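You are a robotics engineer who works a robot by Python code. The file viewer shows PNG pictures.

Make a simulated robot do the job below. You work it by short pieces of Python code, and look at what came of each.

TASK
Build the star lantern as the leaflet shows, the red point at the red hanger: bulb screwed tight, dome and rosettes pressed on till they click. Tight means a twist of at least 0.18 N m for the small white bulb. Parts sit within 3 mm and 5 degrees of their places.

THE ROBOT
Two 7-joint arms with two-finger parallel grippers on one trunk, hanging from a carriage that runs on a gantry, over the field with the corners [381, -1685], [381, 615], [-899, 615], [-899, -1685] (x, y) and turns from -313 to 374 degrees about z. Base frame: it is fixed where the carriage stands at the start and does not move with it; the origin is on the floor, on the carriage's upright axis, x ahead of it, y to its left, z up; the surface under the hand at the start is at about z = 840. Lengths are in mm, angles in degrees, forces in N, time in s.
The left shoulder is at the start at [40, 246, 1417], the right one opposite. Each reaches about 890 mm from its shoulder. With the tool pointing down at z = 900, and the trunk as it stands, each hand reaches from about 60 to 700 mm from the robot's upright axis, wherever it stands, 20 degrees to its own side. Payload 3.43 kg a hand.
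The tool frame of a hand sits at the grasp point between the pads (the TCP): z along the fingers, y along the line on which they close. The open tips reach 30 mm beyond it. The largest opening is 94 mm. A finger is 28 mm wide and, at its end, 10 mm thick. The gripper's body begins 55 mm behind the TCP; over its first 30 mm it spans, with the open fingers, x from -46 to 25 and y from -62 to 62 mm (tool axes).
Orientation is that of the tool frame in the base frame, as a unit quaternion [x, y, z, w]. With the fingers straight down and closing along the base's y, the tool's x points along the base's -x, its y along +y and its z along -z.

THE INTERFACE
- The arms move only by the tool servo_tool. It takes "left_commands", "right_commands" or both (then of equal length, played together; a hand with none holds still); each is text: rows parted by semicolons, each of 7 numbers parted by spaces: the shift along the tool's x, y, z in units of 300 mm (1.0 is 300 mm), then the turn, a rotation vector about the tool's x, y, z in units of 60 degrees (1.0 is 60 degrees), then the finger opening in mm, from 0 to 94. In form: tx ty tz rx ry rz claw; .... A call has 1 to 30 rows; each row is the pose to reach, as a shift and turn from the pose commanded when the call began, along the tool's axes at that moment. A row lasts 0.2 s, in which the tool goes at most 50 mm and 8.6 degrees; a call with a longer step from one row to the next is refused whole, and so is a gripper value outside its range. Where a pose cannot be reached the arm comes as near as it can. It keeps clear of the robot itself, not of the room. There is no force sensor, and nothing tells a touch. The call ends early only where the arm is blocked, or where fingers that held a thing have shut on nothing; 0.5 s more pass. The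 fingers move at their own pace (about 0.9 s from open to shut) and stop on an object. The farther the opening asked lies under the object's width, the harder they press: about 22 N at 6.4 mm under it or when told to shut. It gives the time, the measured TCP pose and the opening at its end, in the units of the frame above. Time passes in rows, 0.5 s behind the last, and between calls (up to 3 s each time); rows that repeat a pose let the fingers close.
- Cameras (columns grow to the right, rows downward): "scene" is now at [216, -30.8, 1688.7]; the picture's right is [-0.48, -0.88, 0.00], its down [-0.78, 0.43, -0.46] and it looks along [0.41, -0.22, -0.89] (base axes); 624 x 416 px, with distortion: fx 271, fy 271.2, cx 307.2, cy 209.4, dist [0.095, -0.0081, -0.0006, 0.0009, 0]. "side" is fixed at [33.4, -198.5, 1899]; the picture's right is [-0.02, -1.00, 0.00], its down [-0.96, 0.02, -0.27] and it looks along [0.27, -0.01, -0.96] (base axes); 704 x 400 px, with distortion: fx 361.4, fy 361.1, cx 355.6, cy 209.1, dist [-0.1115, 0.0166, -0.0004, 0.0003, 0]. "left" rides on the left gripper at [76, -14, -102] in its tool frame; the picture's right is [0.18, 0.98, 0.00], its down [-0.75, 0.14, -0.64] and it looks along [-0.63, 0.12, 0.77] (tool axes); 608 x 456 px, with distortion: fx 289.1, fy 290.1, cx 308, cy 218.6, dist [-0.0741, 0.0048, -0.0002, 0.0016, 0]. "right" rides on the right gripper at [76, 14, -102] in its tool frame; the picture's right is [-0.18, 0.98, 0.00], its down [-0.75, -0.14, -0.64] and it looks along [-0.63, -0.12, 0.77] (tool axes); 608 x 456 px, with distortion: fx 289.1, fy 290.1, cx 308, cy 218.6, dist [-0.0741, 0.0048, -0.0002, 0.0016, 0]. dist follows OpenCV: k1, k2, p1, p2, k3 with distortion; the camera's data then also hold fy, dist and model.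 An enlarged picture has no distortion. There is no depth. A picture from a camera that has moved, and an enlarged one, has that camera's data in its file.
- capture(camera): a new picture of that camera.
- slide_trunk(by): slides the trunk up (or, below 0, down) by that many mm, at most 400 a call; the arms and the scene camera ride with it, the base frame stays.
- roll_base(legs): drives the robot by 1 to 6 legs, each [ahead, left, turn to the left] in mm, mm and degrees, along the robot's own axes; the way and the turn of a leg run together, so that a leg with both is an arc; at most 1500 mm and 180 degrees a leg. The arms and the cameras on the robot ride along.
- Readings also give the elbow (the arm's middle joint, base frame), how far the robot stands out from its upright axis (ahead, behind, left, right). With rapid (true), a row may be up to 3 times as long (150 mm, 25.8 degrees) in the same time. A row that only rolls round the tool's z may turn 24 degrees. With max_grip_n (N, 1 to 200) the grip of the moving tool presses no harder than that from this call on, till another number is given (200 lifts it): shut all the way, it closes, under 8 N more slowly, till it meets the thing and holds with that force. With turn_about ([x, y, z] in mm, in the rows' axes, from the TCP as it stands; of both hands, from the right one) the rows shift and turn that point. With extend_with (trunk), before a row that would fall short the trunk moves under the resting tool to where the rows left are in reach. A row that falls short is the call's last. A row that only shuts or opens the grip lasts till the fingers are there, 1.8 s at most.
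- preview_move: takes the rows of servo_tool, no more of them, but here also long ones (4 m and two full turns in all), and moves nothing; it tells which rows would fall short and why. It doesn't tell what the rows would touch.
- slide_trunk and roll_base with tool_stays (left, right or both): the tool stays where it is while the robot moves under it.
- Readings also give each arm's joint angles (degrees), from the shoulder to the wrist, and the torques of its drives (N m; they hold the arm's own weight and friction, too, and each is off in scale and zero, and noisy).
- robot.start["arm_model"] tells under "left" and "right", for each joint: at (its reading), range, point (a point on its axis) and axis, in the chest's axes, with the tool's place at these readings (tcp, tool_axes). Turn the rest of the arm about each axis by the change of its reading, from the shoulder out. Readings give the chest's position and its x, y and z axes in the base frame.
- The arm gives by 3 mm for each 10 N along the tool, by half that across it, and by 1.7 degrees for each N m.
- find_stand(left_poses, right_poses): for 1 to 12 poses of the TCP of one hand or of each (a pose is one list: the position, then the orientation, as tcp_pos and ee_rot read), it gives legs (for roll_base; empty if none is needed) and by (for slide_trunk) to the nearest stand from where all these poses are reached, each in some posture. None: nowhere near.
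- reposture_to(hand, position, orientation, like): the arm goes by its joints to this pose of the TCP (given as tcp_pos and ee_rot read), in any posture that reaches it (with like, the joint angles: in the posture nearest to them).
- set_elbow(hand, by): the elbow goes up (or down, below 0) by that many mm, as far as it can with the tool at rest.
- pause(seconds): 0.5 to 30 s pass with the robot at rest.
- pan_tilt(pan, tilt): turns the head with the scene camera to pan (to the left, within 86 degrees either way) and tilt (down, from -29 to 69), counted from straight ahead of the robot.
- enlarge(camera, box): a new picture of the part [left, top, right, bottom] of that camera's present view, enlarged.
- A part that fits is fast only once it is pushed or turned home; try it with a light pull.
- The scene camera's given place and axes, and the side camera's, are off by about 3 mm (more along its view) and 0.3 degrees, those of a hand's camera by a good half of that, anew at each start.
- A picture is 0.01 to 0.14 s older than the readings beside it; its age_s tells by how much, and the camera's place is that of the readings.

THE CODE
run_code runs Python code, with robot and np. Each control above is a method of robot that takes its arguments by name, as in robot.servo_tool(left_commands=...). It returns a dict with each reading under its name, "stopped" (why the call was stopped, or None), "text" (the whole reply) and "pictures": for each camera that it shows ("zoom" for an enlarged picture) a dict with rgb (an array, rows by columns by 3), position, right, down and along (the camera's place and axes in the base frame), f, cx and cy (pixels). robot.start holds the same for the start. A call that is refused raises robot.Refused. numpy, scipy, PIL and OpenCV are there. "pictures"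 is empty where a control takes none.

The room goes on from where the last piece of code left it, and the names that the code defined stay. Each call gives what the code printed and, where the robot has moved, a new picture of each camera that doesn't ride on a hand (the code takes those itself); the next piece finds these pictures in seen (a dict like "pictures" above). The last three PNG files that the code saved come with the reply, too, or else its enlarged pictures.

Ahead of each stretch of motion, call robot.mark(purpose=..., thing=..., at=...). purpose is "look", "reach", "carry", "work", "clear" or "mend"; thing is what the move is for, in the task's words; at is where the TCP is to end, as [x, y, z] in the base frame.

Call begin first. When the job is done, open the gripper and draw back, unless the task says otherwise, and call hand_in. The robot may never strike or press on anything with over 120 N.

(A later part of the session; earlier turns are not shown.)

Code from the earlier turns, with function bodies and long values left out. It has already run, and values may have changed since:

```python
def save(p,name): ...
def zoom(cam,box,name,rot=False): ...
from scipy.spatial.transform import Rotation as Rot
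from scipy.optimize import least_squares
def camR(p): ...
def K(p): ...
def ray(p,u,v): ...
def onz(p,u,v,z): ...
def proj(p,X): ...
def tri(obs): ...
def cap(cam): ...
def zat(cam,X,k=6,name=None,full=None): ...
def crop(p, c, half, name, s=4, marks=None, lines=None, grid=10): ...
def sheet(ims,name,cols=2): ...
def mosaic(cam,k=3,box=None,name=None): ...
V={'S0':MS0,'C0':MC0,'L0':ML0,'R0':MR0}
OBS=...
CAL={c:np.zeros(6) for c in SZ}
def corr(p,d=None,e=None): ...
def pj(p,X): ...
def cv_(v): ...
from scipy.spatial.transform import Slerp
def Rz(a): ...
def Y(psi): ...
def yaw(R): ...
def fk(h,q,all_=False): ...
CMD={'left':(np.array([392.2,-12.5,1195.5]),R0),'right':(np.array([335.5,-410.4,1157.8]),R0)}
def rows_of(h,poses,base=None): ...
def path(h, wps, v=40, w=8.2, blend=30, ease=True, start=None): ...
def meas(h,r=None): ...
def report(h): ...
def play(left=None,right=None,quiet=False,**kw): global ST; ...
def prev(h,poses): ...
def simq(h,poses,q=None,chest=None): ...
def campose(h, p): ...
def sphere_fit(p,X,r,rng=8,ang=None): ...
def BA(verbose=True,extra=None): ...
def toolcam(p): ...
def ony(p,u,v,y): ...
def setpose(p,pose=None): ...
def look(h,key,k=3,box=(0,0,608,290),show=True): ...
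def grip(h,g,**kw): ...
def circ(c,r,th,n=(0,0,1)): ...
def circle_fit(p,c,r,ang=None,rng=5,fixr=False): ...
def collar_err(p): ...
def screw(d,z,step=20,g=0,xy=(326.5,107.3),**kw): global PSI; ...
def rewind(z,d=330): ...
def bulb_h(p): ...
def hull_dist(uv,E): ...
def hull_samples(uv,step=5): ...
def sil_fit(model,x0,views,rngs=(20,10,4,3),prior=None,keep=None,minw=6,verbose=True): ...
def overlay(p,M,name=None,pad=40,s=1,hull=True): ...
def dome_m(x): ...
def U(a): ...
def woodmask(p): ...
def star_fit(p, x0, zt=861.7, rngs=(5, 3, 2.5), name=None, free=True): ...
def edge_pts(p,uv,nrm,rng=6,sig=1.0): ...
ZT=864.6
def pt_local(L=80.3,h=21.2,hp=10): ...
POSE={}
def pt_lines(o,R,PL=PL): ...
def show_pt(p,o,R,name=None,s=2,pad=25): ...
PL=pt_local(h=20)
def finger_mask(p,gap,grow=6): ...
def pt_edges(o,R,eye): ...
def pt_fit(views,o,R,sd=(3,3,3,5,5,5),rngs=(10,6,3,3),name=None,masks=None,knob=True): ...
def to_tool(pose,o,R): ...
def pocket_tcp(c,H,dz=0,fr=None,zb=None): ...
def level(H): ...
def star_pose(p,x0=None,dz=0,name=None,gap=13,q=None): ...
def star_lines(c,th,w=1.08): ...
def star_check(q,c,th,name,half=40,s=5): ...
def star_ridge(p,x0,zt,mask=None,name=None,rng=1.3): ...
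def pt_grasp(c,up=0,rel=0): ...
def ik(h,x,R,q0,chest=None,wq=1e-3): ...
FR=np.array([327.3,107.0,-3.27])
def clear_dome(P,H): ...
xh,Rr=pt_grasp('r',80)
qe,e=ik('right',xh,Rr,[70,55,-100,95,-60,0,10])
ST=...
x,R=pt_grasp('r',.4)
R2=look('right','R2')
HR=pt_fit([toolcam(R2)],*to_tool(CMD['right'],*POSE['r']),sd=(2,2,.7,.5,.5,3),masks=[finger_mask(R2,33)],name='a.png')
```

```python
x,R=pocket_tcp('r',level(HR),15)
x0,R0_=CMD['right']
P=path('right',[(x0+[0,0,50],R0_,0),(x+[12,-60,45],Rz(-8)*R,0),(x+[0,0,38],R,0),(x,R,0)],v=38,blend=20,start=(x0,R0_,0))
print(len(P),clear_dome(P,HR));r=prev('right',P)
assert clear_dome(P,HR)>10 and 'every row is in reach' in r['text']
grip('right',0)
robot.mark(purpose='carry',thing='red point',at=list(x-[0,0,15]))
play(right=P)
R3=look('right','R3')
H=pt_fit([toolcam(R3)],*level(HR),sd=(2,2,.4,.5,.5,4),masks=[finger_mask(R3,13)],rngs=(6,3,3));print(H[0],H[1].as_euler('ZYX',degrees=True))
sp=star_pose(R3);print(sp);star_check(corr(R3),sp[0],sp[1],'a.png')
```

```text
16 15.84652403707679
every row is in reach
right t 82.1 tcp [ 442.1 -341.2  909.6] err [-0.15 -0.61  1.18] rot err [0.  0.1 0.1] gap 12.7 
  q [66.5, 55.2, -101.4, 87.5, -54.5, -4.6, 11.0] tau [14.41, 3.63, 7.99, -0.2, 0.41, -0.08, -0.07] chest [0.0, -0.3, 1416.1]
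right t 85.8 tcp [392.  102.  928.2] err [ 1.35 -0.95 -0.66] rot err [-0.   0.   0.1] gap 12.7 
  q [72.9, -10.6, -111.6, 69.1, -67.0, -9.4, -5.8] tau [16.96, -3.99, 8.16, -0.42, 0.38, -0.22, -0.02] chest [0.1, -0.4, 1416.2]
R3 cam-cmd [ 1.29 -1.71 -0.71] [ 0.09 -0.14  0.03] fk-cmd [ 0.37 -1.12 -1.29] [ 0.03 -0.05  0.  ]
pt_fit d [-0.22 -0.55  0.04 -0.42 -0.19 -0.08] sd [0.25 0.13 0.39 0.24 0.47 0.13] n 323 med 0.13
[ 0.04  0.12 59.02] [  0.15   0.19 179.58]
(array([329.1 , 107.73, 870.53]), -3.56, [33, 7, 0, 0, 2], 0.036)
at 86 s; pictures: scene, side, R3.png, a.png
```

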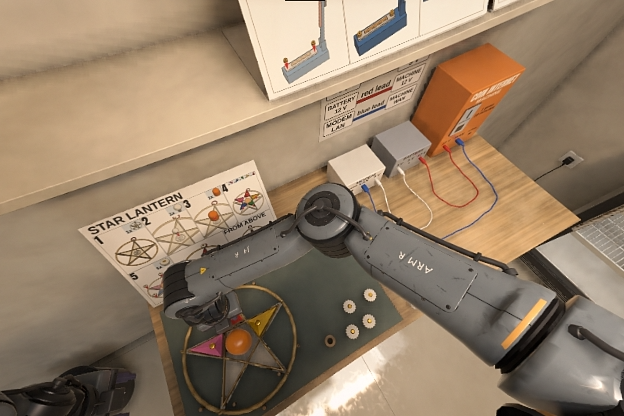

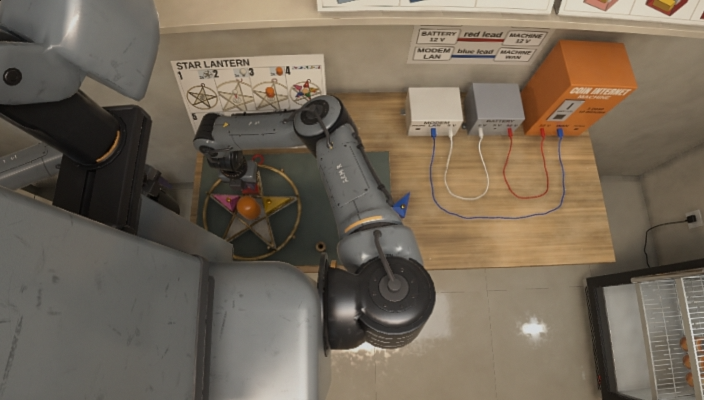

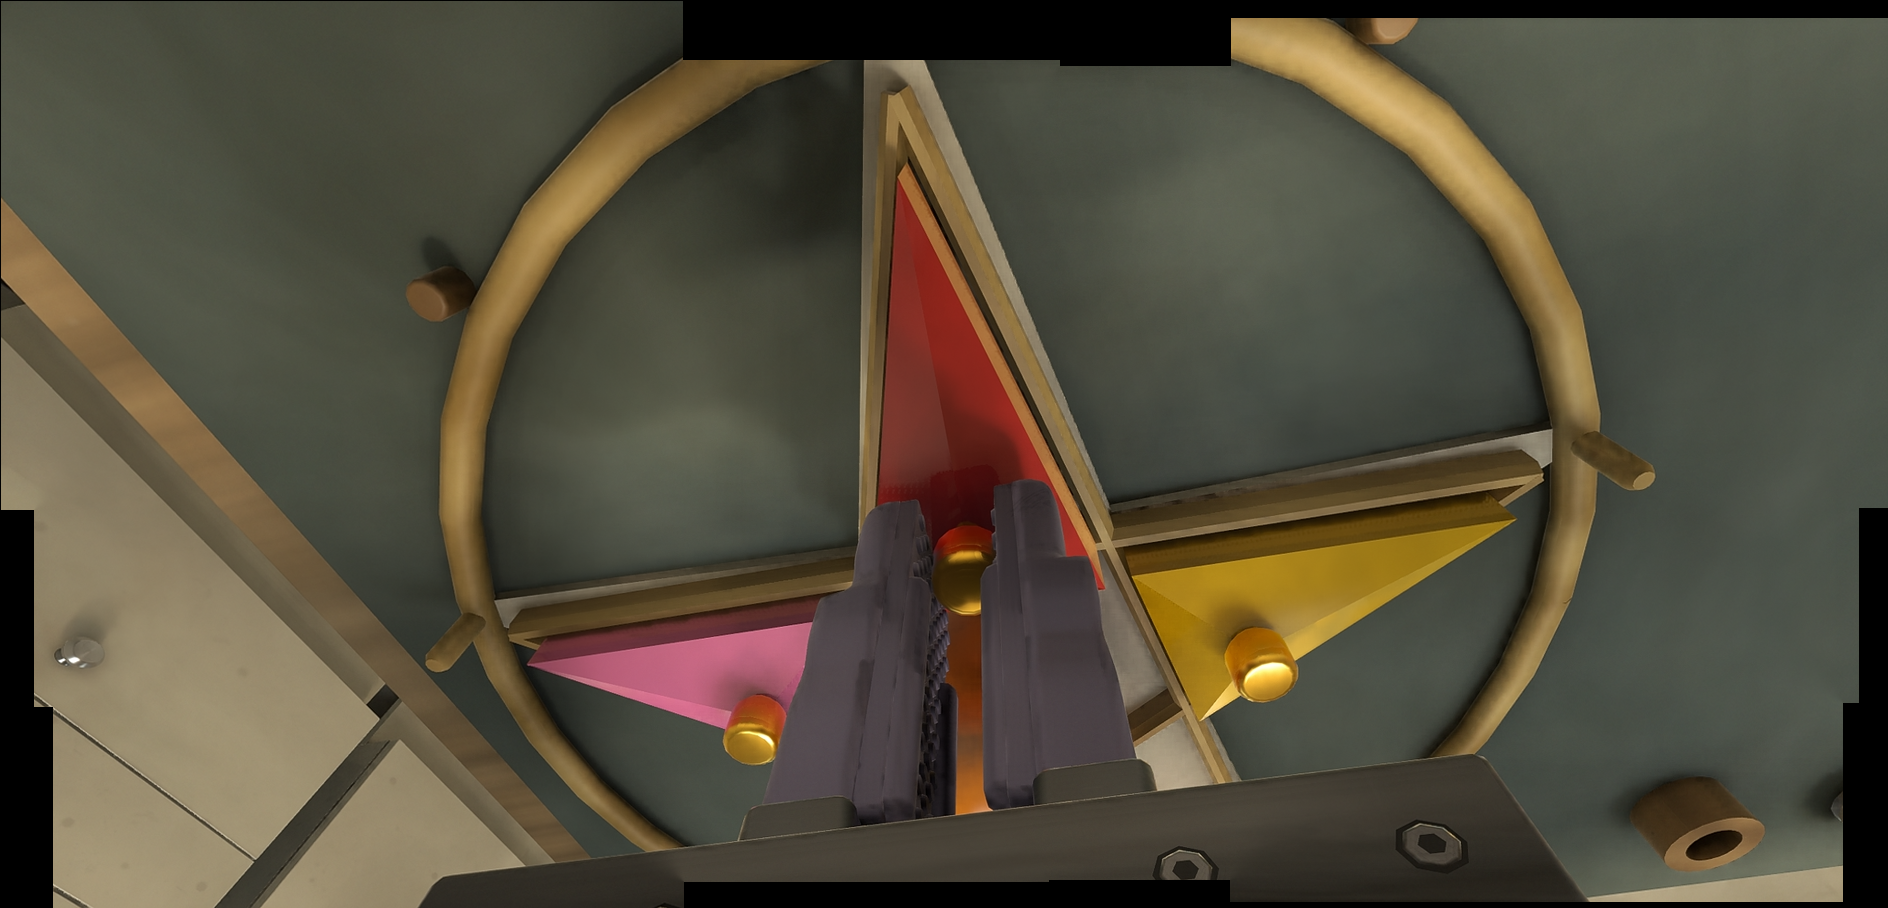

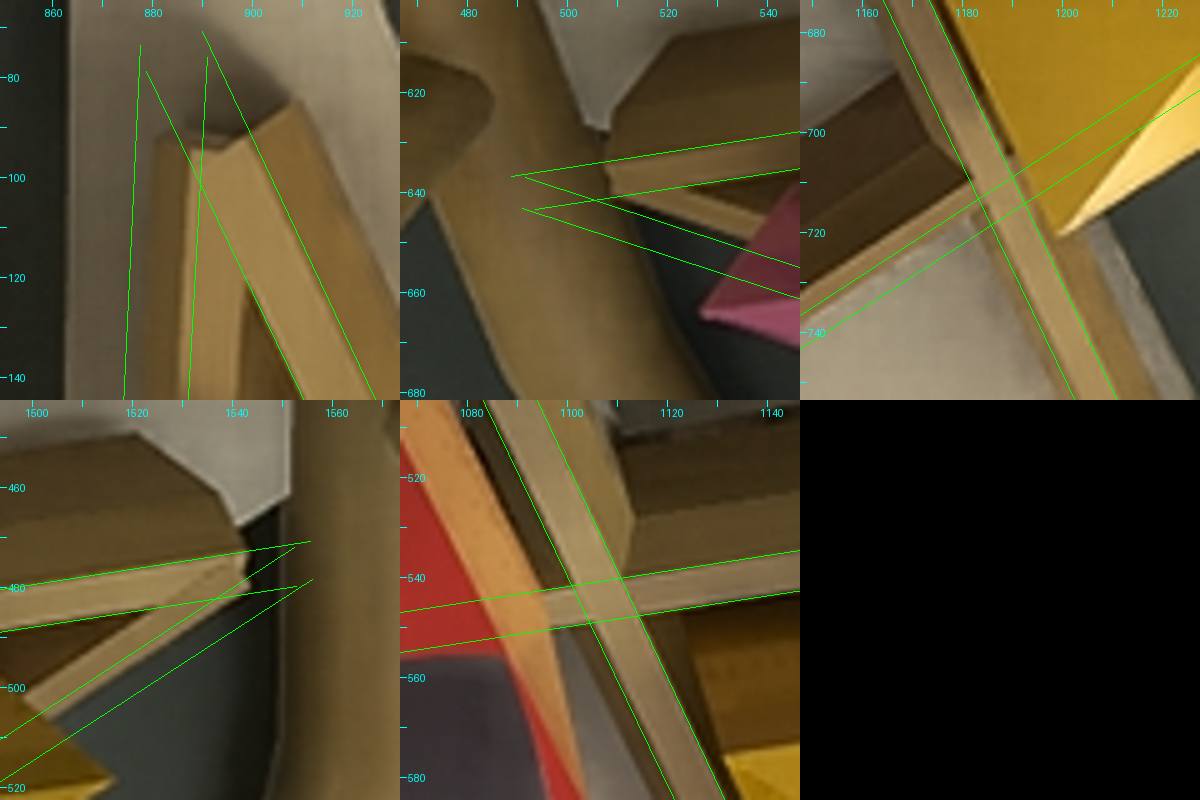

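```python
def star_manual(p,pts,q=None):
    # pts: {angle from the hanger in multiples of 36: pixel}
    q=q or corr(p)
    def f(x): return np.concatenate([pj(q,np.r_[x[:2]+U(x[3]+a)*(135 if a%72==0 else 51.57),x[2]])[0]-uv for a,uv in pts.items()])
    s=least_squares(f,[*FR[:2],ZT,FR[2]]);return s.x[:3],s.x[3],s.fun
sp=star_manual(R3,{0:(894,94.5),72:(508.5,637.5),-72:(1542.5,476.5),-36:(1107.5,545),-108:(1187,711)});print(sp)
H2=pt_fit([toolcam(R3)],*level(HR),sd=(2,2,1,3,3,4),masks=[finger_mask(R3,13)],rngs=(6,3,3),name='a.png');print(H2[0],H2[1].as_euler('ZYX',degrees=True))
```

```text
(array([326.23, 107.2 , 865.97]), np.float64(-3.4961609913708735), array([-0.02, -0.26, -0.32,  0.92, -0.46,  0.66,  0.88, -0.21, -0.07, -1.13]))
pt_fit d [ 0.15 -0.45  0.1  -0.2  -1.07 -0.19] sd [0.83 0.32 0.8  0.65 1.86 0.26] n 323 med 0.15
[ 0.41  0.02 58.96] [  0.26   1.07 179.8 ]
at 86 s; pictures: a.png
```

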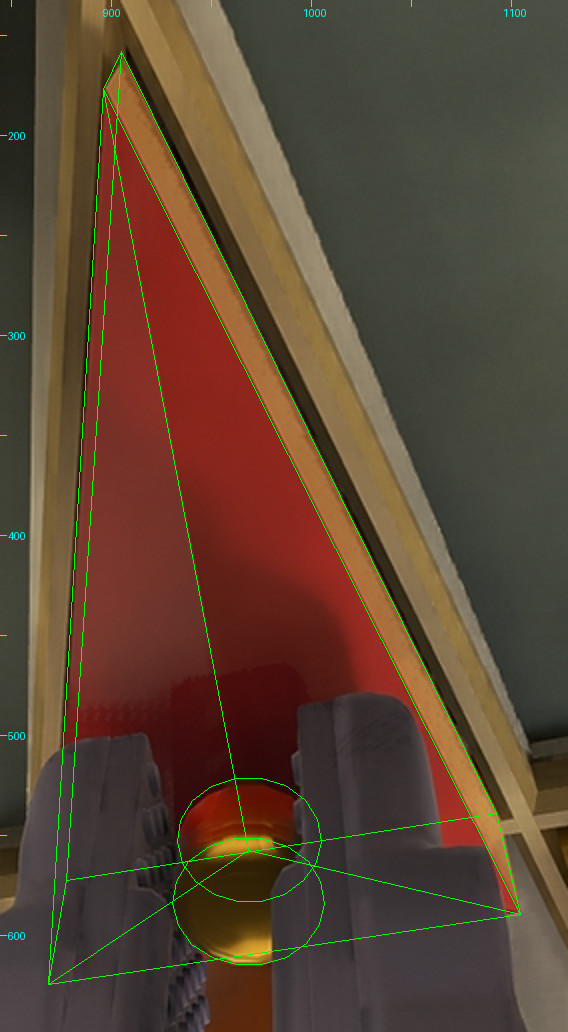

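```python
def set_point(h,c,H,sp,key):
    Hl=level(H);x,R=pocket_tcp(c,Hl,0,np.r_[sp[0][:2],sp[1]],sp[0][2]-9.7);print(x,yaw(R))
    play(**{h:[(x+[0,0,dz],R,0) for dz in(11,7,3,-.7)]})
    p=look(h,key)
    H=pt_fit([toolcam(p)],*Hl,sd=(2,2,.4,1,1,4),masks=[finger_mask(p,13)],rngs=(5,3,3));print(H[0],H[1].as_euler('ZYX',degrees=True))
    s2=star_pose(p,np.r_[sp[0][:2],sp[1]],ZT-sp[0][2]+.5);print(s2,'point bottom below stick top',s2[0][2]-(CMD[h][0][2]-H[0][2]))
    return x,R
x,R=set_point('right','r',H,sp,'R4')
```

```text
[389.82 103.43 915.29] 176.65365037668187
right t 86.8 tcp [389.  104.2 915.4] err [-0.82  0.77  0.81] rot err [-0.    0.    0.14] gap 12.7 
  q [71.5, -11.3, -112.7, 67.0, -65.6, -9.6, -6.9] tau [15.68, -5.02, 7.47, -0.75, 0.4, -0.21, -0.08] chest [0.0, -0.3, 1416.2]
R4 cam-cmd [-0.24 -0.83  0.2 ] [ 0.1  -0.04  0.14] fk-cmd [ 0.17 -0.6  -0.7 ] [ 0.1  -0.06  0.12]
pt_fit d [-0.11  0.06  0.05 -0.28 -0.03  0.  ] sd [0.36 0.14 0.39 0.34 0.85 0.14] n 326 med 0.06
[-0.08  0.06 58.97] [  0.15   0.03 179.72]
(array([327.07, 107.84, 866.51]), -3.66, [32, 9, 0, 1, 1], 0.035) point bottom below stick top 10.89544493985602
at 87 s; pictures: scene, side, R4.png
```

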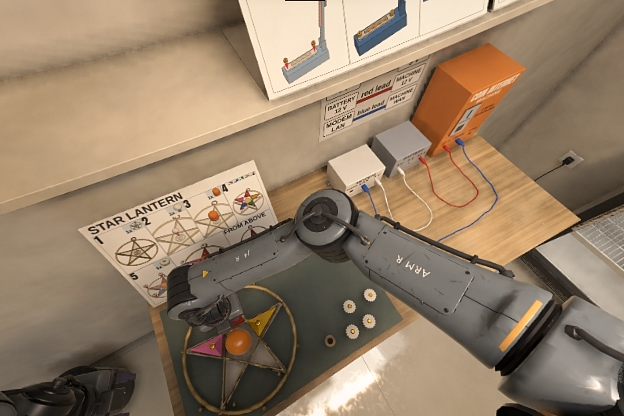

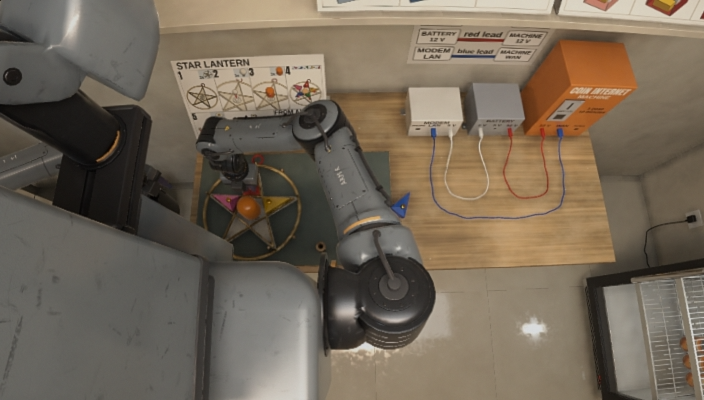

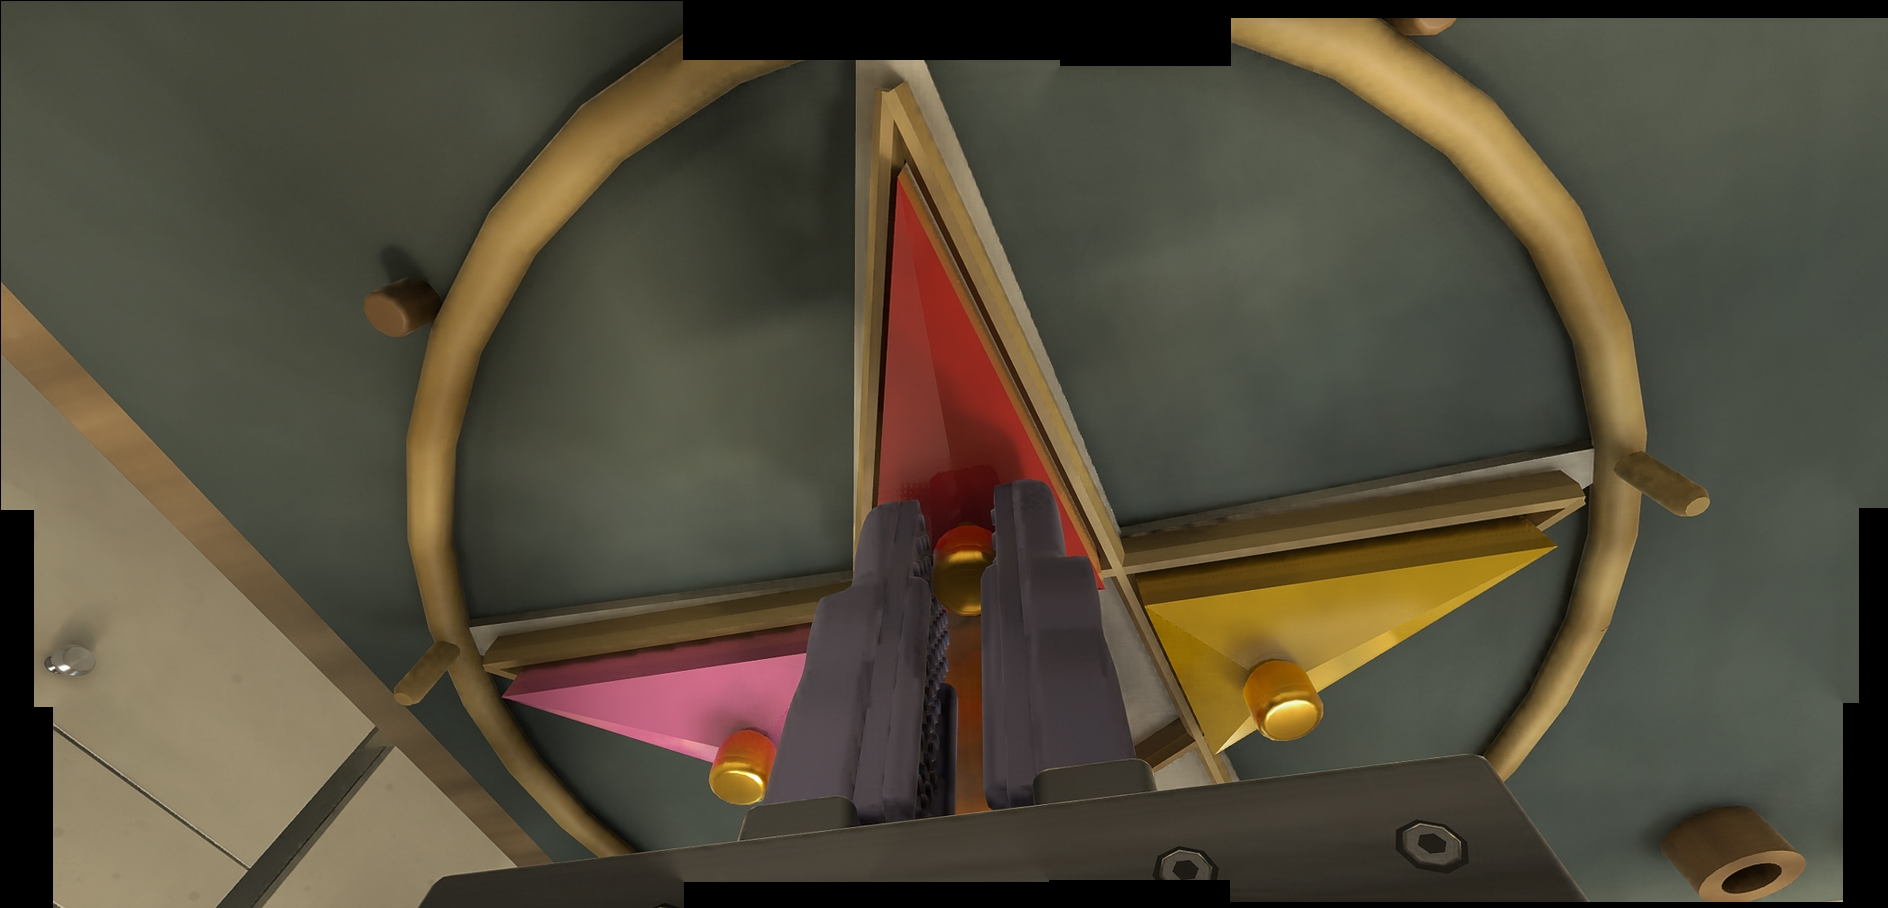

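```python
def hand_pts(h,g):
    s=-1 if h=='left' else 1
    B=[[x,y,z] for x in(-14,14) for y in(-g/2-11,g/2+11) for z in(30,)]+[[x,y,z] for x in(-14,14) for y in(-g/2-21,g/2+21) for z in(8,-55)]
    B+=[[x,y,z] for x in(-46,25) for y in(-62,0,62) for z in(-55,-85)]+[[x,y,z] for x in(-55,45) for y in(-62,0,62) for z in(-90,-130)]
    B+=[[76+x,14*s+y,-108+z] for x in(-25,32) for y in(-28,28) for z in(-30,25)]+[[x,y,z] for x in(-60,60) for y in(-60,60) for z in(-150,-250)]
    return np.array(B,float)
def clear_leaf(h,P):
    m=1e9
    for x,R,g in P:
        W=x+R.apply(hand_pts(h,max(g,13)));d=(528+.612*(W[:,2]-845)-W[:,0])*.853
        m=min(m,np.maximum.reduce([d,-130-W[:,1],W[:,1]-288]).min())
    return m
xg,Rg=pt_grasp('g',.6)
P=path('right',[(x+[0,0,42],R,30),([455,-150,957],Slerp([0,1],Rot.concatenate([R,Rg]))(.7),32),(pt_grasp('g',42)[0],Rg,32),(xg,Rg,32)],v=36,blend=18,start=(x,R,30))
print(len(P),clear_leaf('right',P));r=prev('right',P);assert 'every row is in reach' in r['text'] and clear_leaf('right',P)>12
robot.mark(purpose='clear',thing='red point',at=list(x+[0,0,40]))
play(right=[(x,R,30)],quiet=True)
robot.mark(purpose='reach',thing='green point',at=list(xg))
play(right=P)
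R5=look('right','R5')
HG=pt_fit([toolcam(R5)],*to_tool(CMD['right'],*POSE['g']),sd=(2,2,1,1,.5,3),masks=[finger_mask(R5,33)],name='a.png');print(HG[0],HG[1].as_euler('ZYX',degrees=True))
```

```text
13 21.069371752375528
every row is in reach
right t 90.7 tcp [ 520.7 -177.2  911.3] err [ 0.63 -0.71 -0.05] rot err [-0.06 -0.12  0.16] gap 30.5 
  q [76.2, 16.1, -115.7, 57.8, -64.7, 11.3, -37.3] tau [20.98, -0.45, 6.63, -2.26, 0.14, -0.09, -0.02] chest [0.1, -0.3, 1415.8]
R5 cam-cmd [ 1.31 -0.19  0.12] [ 0.03 -0.09  0.11] fk-cmd [ 0.47 -0.81 -0.62] [-0.06 -0.12  0.09]
pt_fit d [-0.02 -0.26  0.49 -0.74  0.08 -0.31] sd [0.22 0.11 0.35 0.25 0.43 0.12] n 367 med 0.08
[-0.02  0.26 59.41] [  0.31  -0.07 179.26]
at 91 s; pictures: scene, side, R5.png, a.png
```

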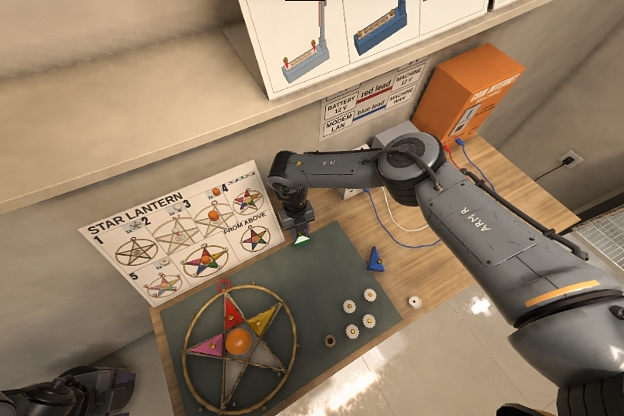

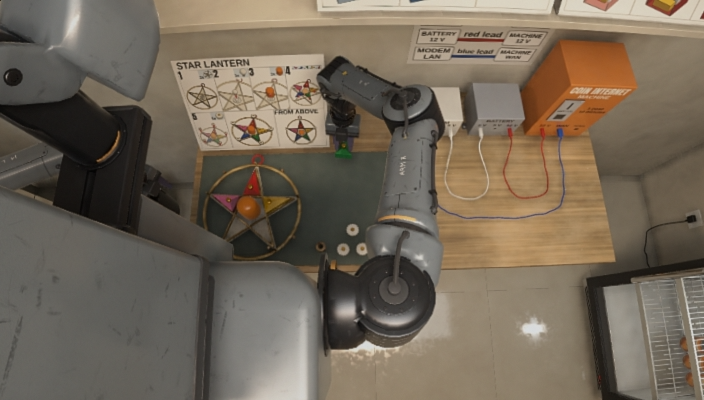

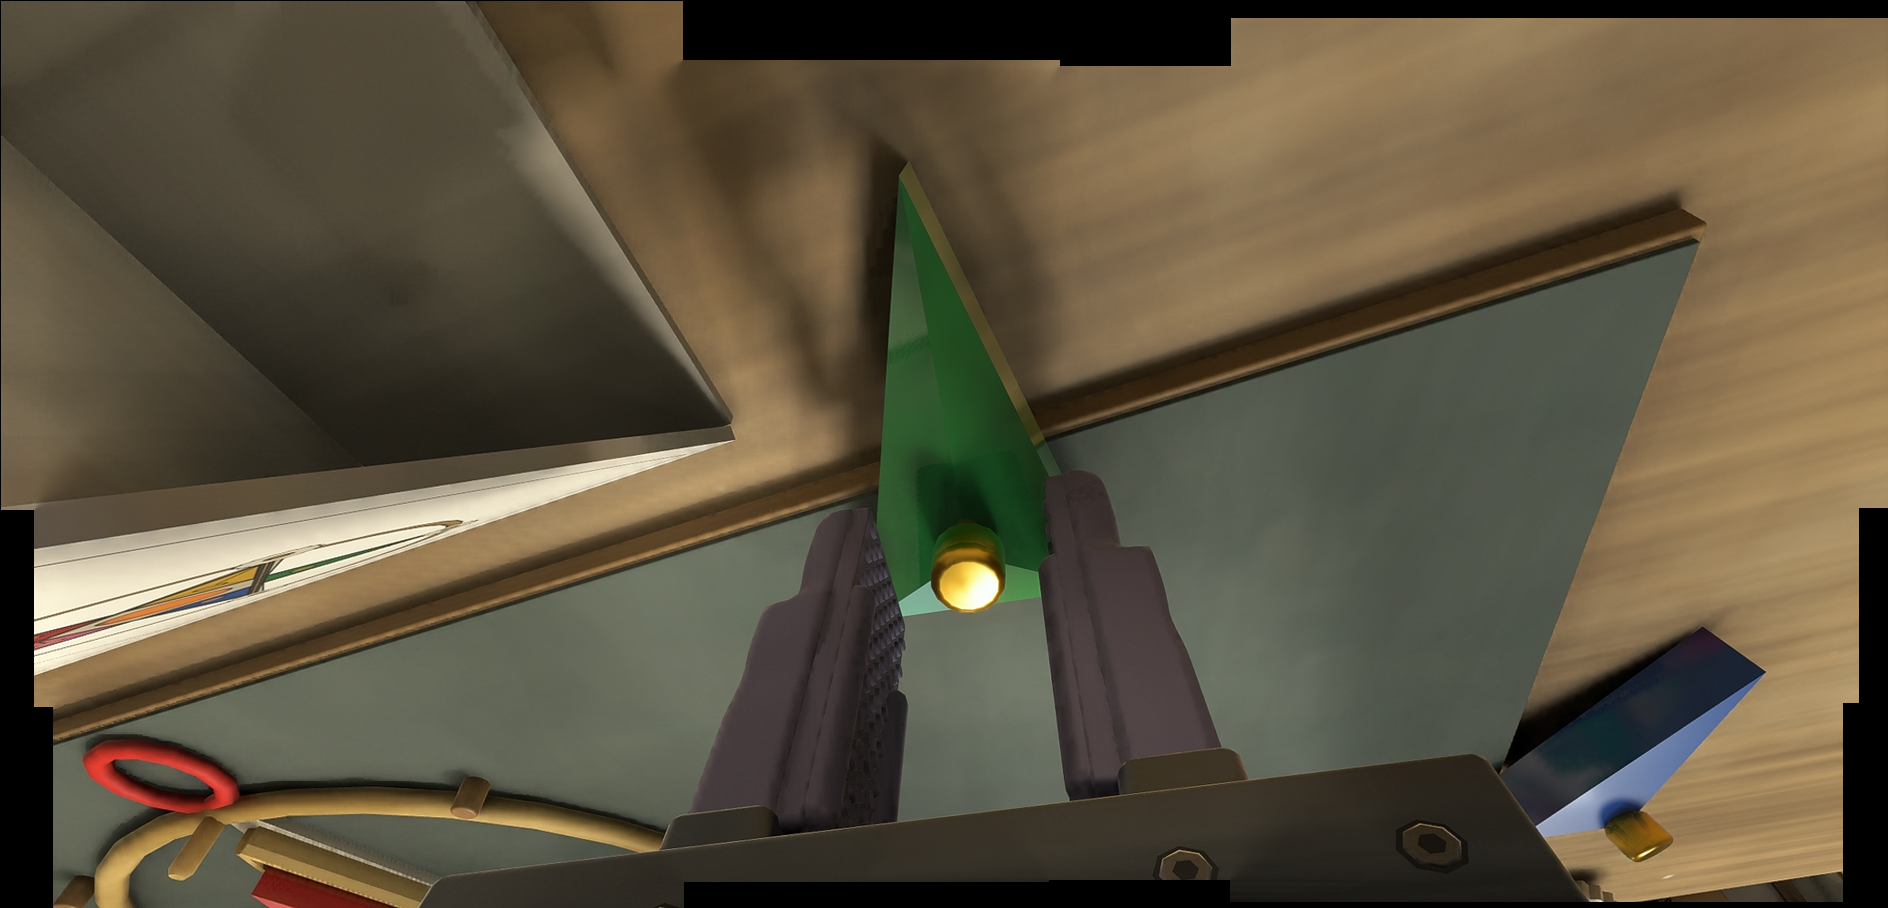

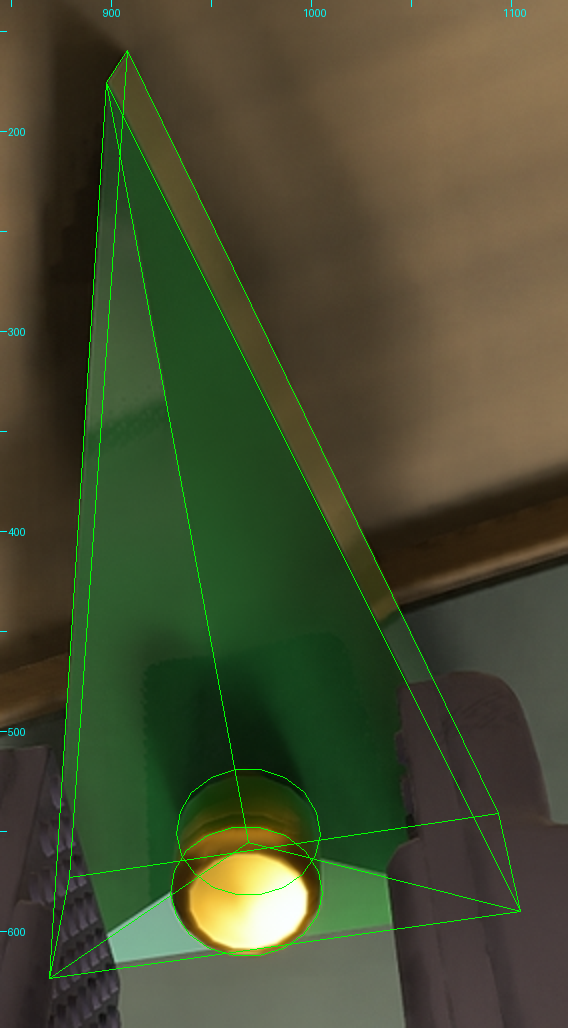

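```python
FRR=np.array([326.7,107.3,-3.45])
x,R=pocket_tcp('g',level(HG),15,FRR)
x0,R0_=CMD['right']
P=path('right',[(x0+[0,0,40],R0_,0),([440,-165,970],Y(140),0),(x+[-8,-35,42],Rz(10)*R,0),(x+[0,0,36],R,0),(x,R,0)],v=36,blend=18,start=(x0,R0_,0))
print(len(P),clear_dome(P,HG),clear_leaf('right',P));r=prev('right',P)
assert clear_dome(P,HG)>10 and 'every row is in reach' in r['text'] and clear_leaf('right',P)>12
grip('right',0)
robot.mark(purpose='carry',thing='green point',at=list(x-[0,0,15]))
play(right=P)
R6=look('right','R6')
H=pt_fit([toolcam(R6)],*level(HG),sd=(2,2,.4,.5,.5,4),masks=[finger_mask(R6,13)],rngs=(6,3,3));print(H[0],H[1].as_euler('ZYX',degrees=True))
sp=star_pose(R6,FRR,-.8);print(sp);star_check(corr(R6),sp[0],sp[1],'a.png')
```

```text
21 16.163785475611732 30.648186280255032
every row is in reach
right t 91.4 tcp [ 520.8 -177.3  911.3] err [ 0.73 -0.81 -0.05] rot err [-0.07 -0.12  0.04] gap 12.3 
  q [76.2, 16.1, -115.7, 57.8, -64.7, 11.3, -37.3] tau [20.58, -1.06, 6.51, -2.13, 0.09, -0.02, -0.06] chest [0.0, -0.3, 1415.7]
right t 96.0 tcp [274.2  73.3 930.3] err [1.11 0.53 1.09] rot err [ 0.25 -0.05  0.03] gap 12.2 
  q [70.8, -5.9, -113.6, 93.9, -69.6, -20.6, 157.2] tau [13.92, -3.84, 8.39, 1.09, 0.35, -0.17, -0.11] chest [0.0, -0.3, 1415.8]
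R6 cam-cmd [ 0.01  0.65 -0.03] [ 0.2  -0.06  0.03] fk-cmd [-0.04  0.55 -1.11] [ 0.17 -0.08  0.  ]
pt_fit d [-0.04  0.15  0.05 -0.28 -0.12  0.02] sd [0.22 0.11 0.38 0.25 0.46 0.12] n 306 med 0.07
[-0.06  0.11 59.36] [  0.28   0.12 179.72]
(array([325.6, 107.5, 865.4]), -3.35, [0, 0, 18, 22, 0], 0.018)
at 96 s; pictures: scene, side, R6.png, a.png
```

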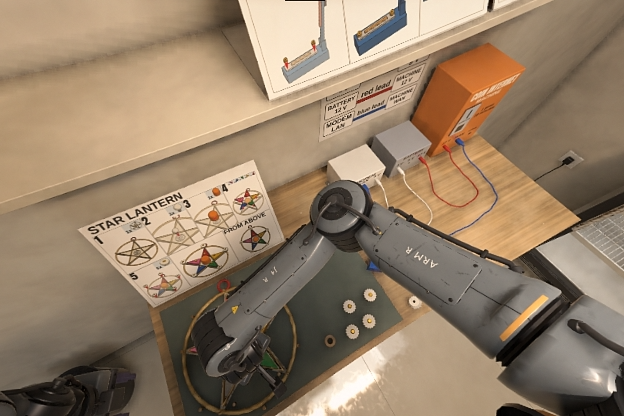

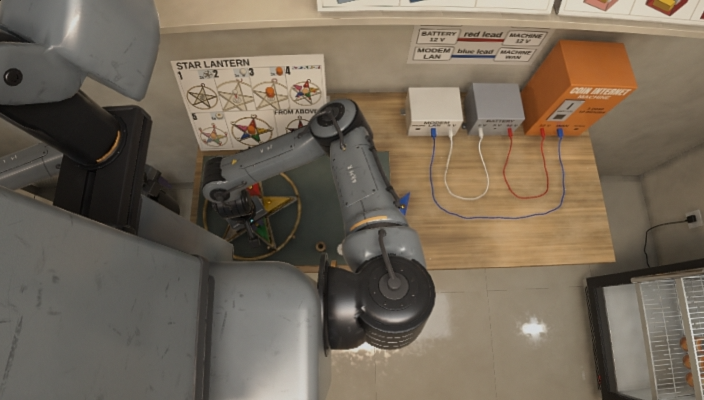

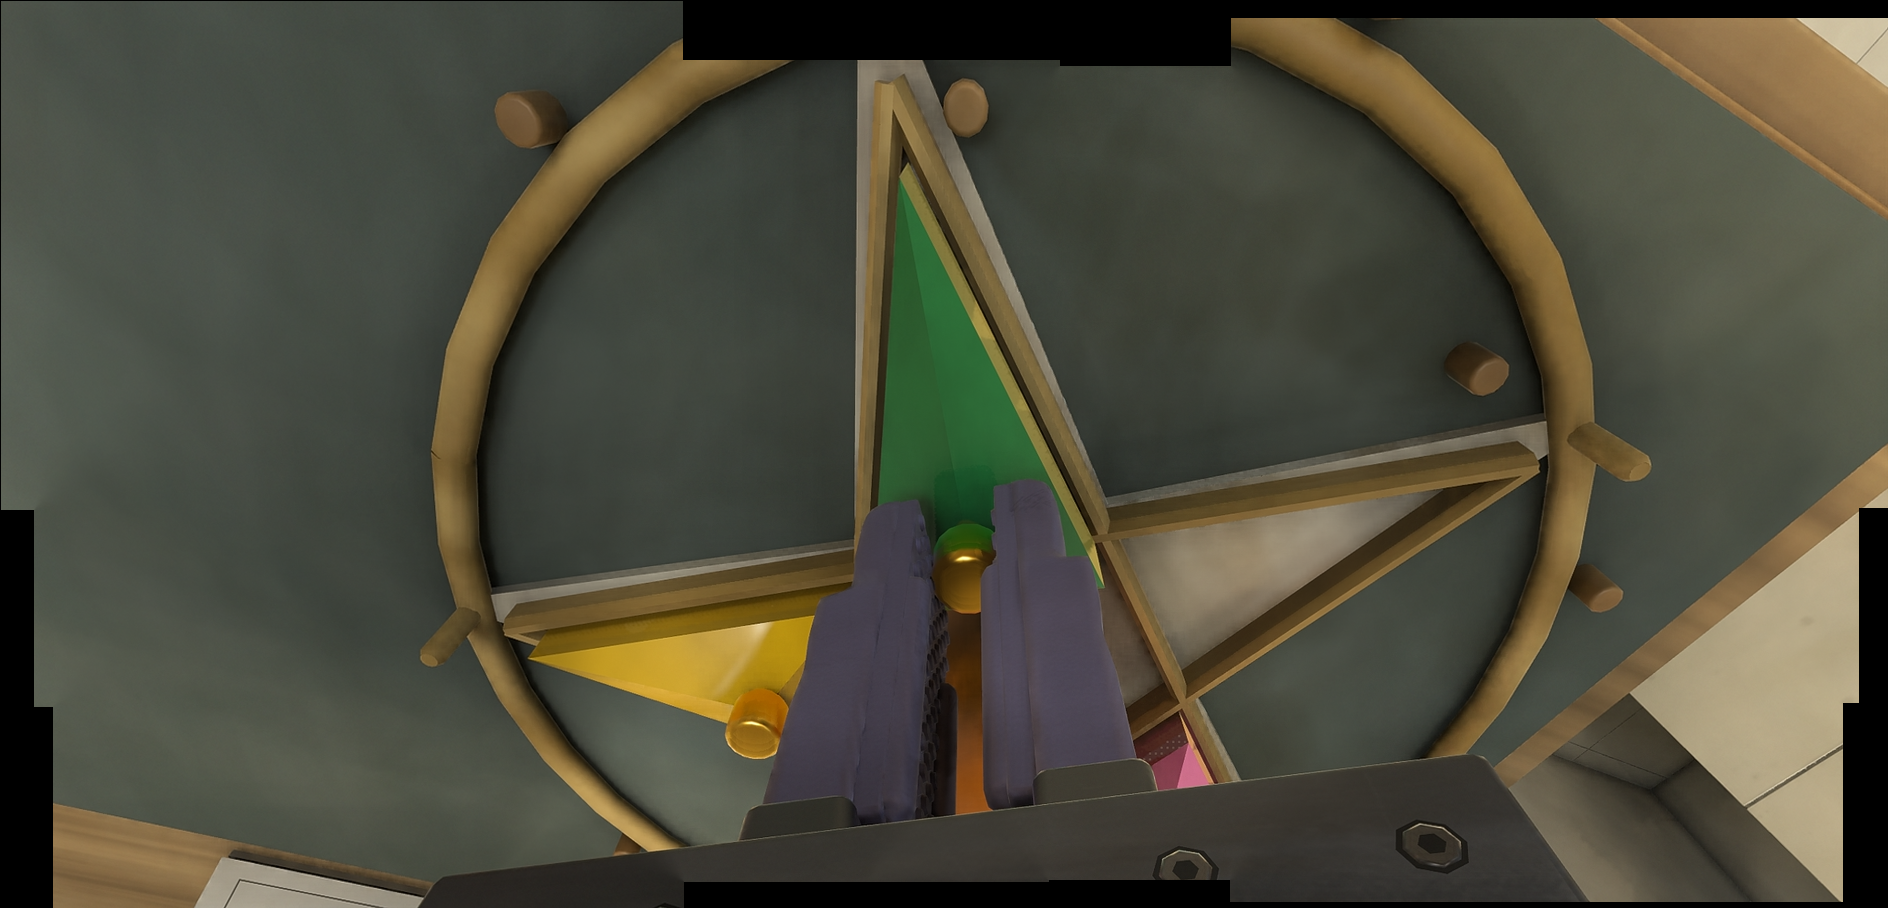

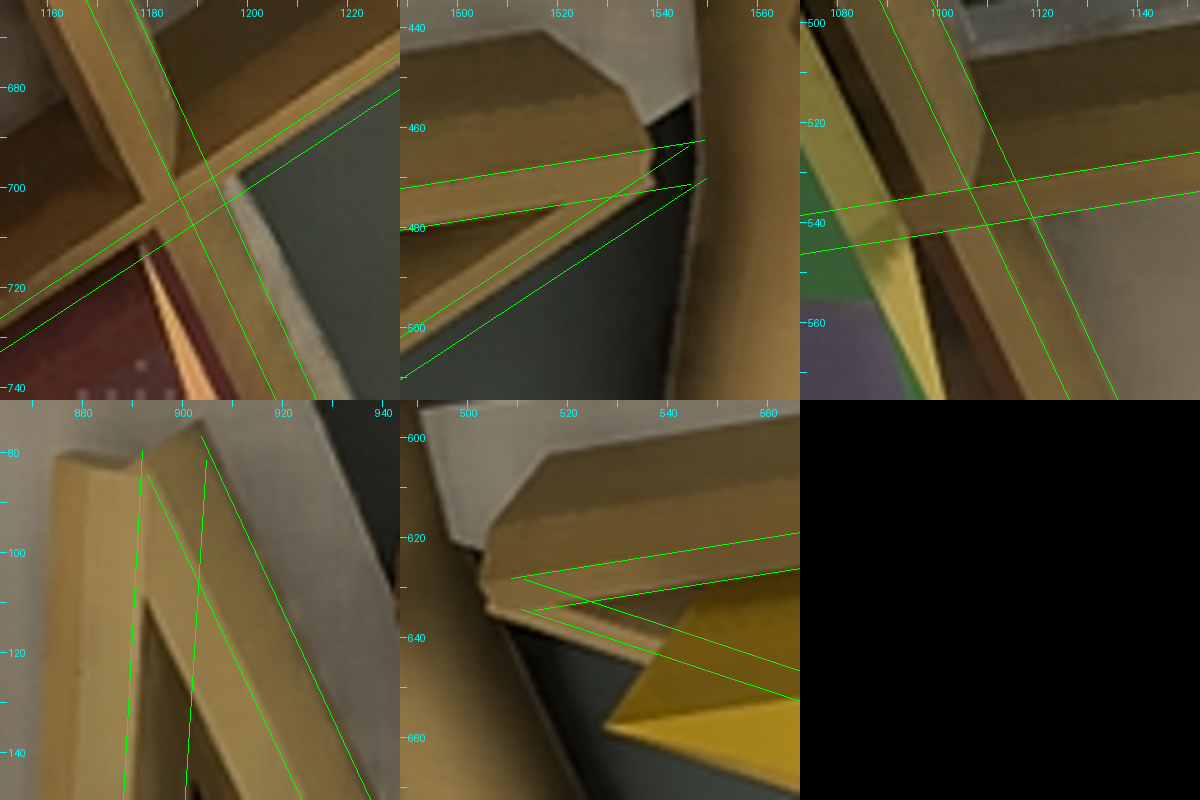

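```python
sp=star_manual(R6,{-144:(887,83.5),144:(1538.5,468),-72:(503.5,632),180:(1104,538),108:(1183,703)});print(sp)
assert abs(sp[2]).max()<2.5
x,R=set_point('right','g',H,sp,'R7')
```

```text
(array([326.7 , 105.72, 865.35]), np.float64(-3.3741158062930943), array([-0.24, -0.38, -0.43,  0.57,  0.4 ,  0.21, -0.02, -0.75,  0.53,  0.58]))
[273.02  71.23 915.01] 32.9080662447857
right t 97.1 tcp [273.1  70.5 915.8] err [ 0.08 -0.73  1.49] rot err [ 0.14 -0.08 -0.03] gap 12.2 
  q [69.4, -5.8, -114.7, 92.4, -68.2, -21.5, 155.6] tau [12.31, -4.08, 6.72, 0.16, 0.2, -0.23, -0.05] chest [0.0, -0.3, 1415.9]
R7 cam-cmd [-0.88 -0.16  1.29] [ 0.13 -0.11  0.05] fk-cmd [-0.93 -0.17  0.13] [ 0.13 -0.08  0.02]
pt_fit d [ 1.71 -0.53  0.05 -2.58 -1.12 -0.12] sd [0.37 0.14 0.4  0.38 0.88 0.15] n 309 med 0.18
[ 1.64  0.65 59.31] [  0.38   1.12 177.42]
(array([327.61, 105.77, 864.49]), -3.45, [0, 21, 0, 22, 10], 0.024) point bottom below stick top 9.493358236058612
at 97 s; pictures: scene, side, R7.png
```

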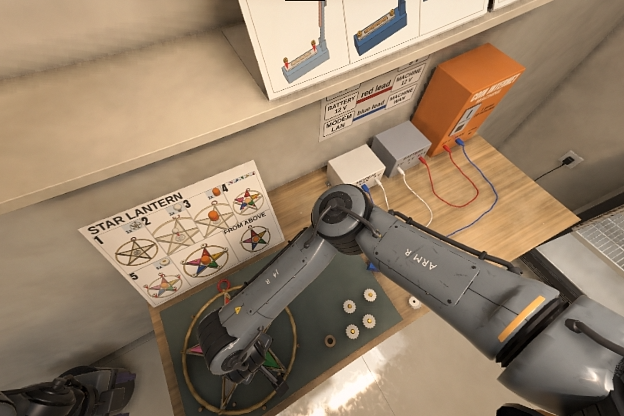

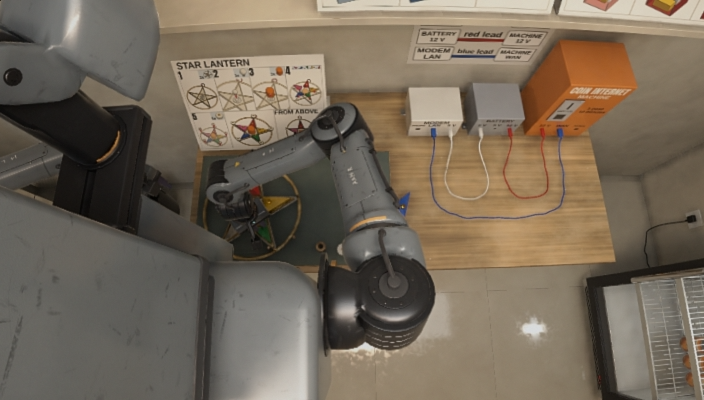

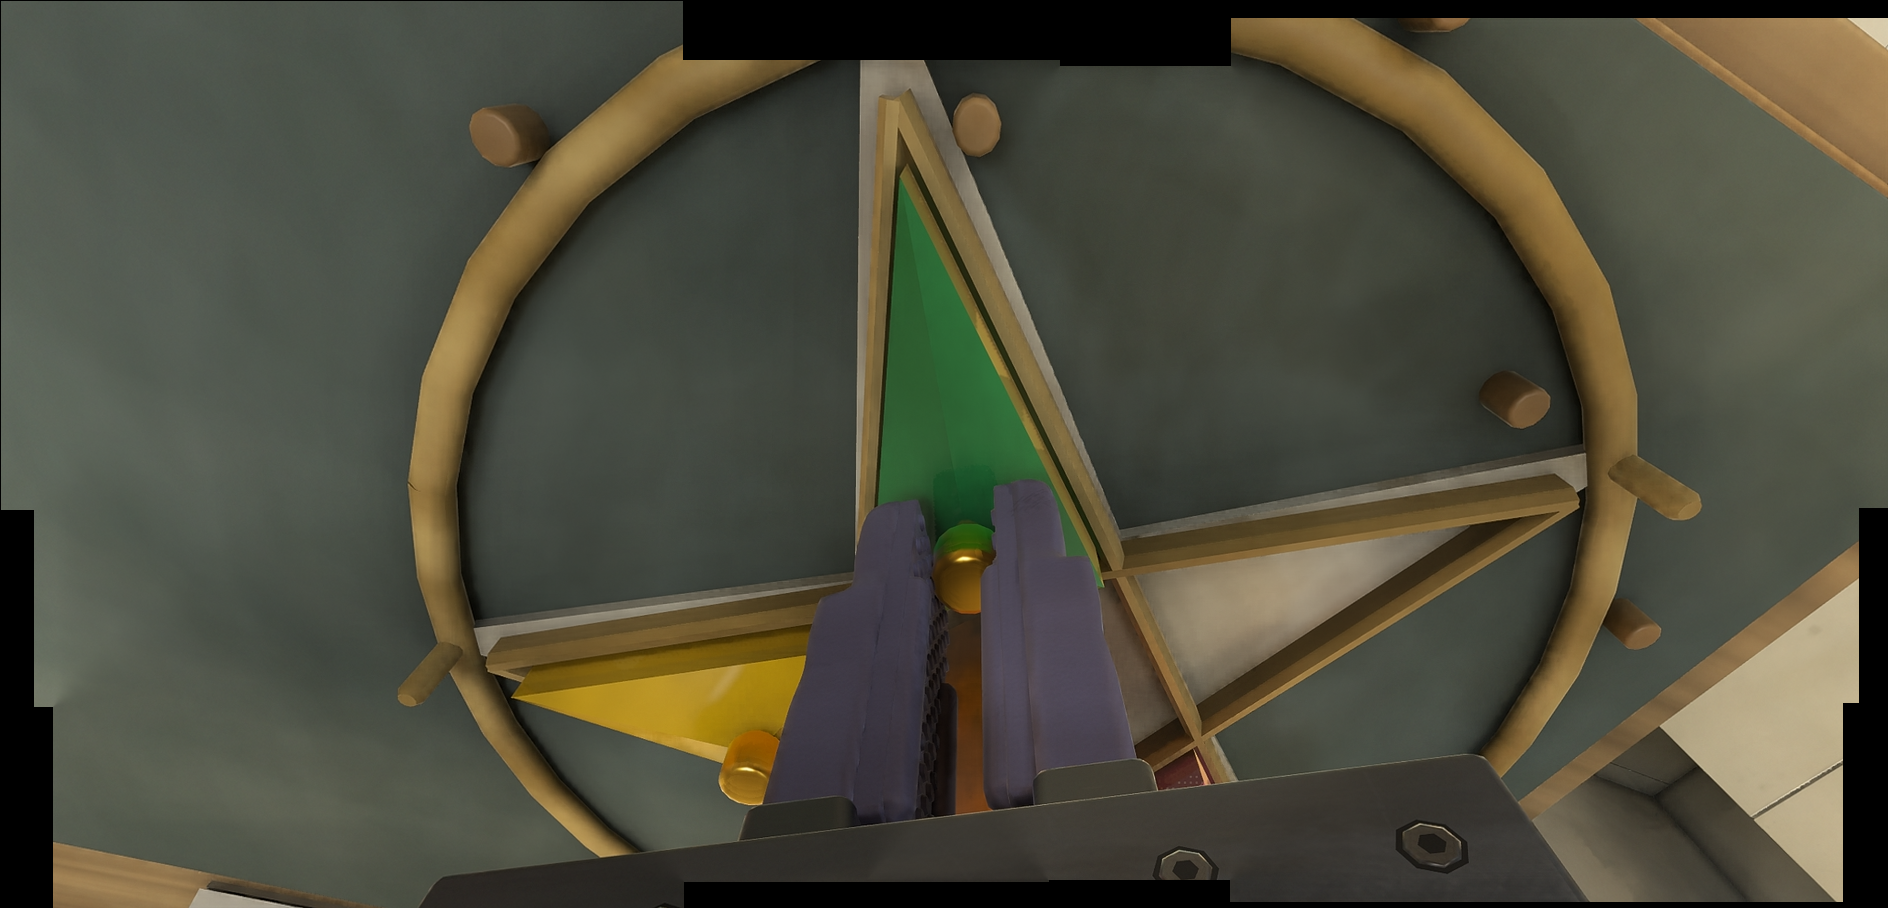

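```python
POSE['b']=pt_fit([cv_('R0'),cv_('R1'),corr(R2),corr(R5)],*POSE['b'],masks=[finger_mask(V[k],g) for k,g in(('R0',94),('R1',94),('R2',33),('R5',33))],rngs=(6,4,3,3));o,Rb=POSE['b']
print(o,Rb.as_euler('ZYX',degrees=True),[round(float((o+Rb.apply(PL[k]*[1,1,0]))[2]),1) for k in 'TAB'])
xb,Rb=pt_grasp('b',.6)
P=path('right',[(x+[0,0,42],Rz(3)*R,30),(pt_grasp('b',55)[0],Rb,32),(xb,Rb,32)],v=36,blend=18,start=(x,R,30))
print(len(P));r=prev('right',P);assert 'every row is in reach' in r['text']
robot.mark(purpose='clear',thing='green point',at=list(x+[0,0,40]))
play(right=[(x,R,30)],quiet=True)
robot.mark(purpose='reach',thing='blue point',at=list(xb))
play(right=P)
R8=look('right','R8')
HB=pt_fit([toolcam(R8)],*to_tool(CMD['right'],*POSE['b']),sd=(2,2,1,1,.5,3),masks=[finger_mask(R8,33)]);print(HB[0],HB[1].as_euler('ZYX',degrees=True))
```

```text
pt_fit d [-0.09  0.77  0.87  0.35 -0.71 -0.11] sd [0.08 0.12 0.11 0.27 0.16 0.1 ] n 965 med 0.74
[ 325.72 -336.87  846.94] [-32.91   4.75  16.47] [841.9, 855.9, 841.1]
18
every row is in reach
right t 101.9 tcp [ 318.5 -353.7  903.8] err [-1.98  0.01 -0.38] rot err [ 0.2  -0.16  0.09] gap 30.5 
  q [72.8, 73.5, -123.6, 109.0, -30.1, -6.8, -30.7] tau [9.07, 3.44, 6.28, 1.05, 0.74, 0.01, -0.02] chest [0.0, -0.2, 1415.8]
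R8 cam-cmd [-0.84 -0.07 -1.18] [ 0.16 -0.11  0.09] fk-cmd [-0.62 -0.4  -1.56] [ 0.17 -0.12  0.03]
pt_fit d [ 0.67 -0.74  1.6  -0.05  0.12  0.05] sd [0.21 0.1  0.32 0.23 0.4  0.11] n 413 med 0.12
[ 0.67  0.74 58.3 ] [ -0.05  -0.12 179.95]
at 102 s; pictures: scene, side, R8.png
```

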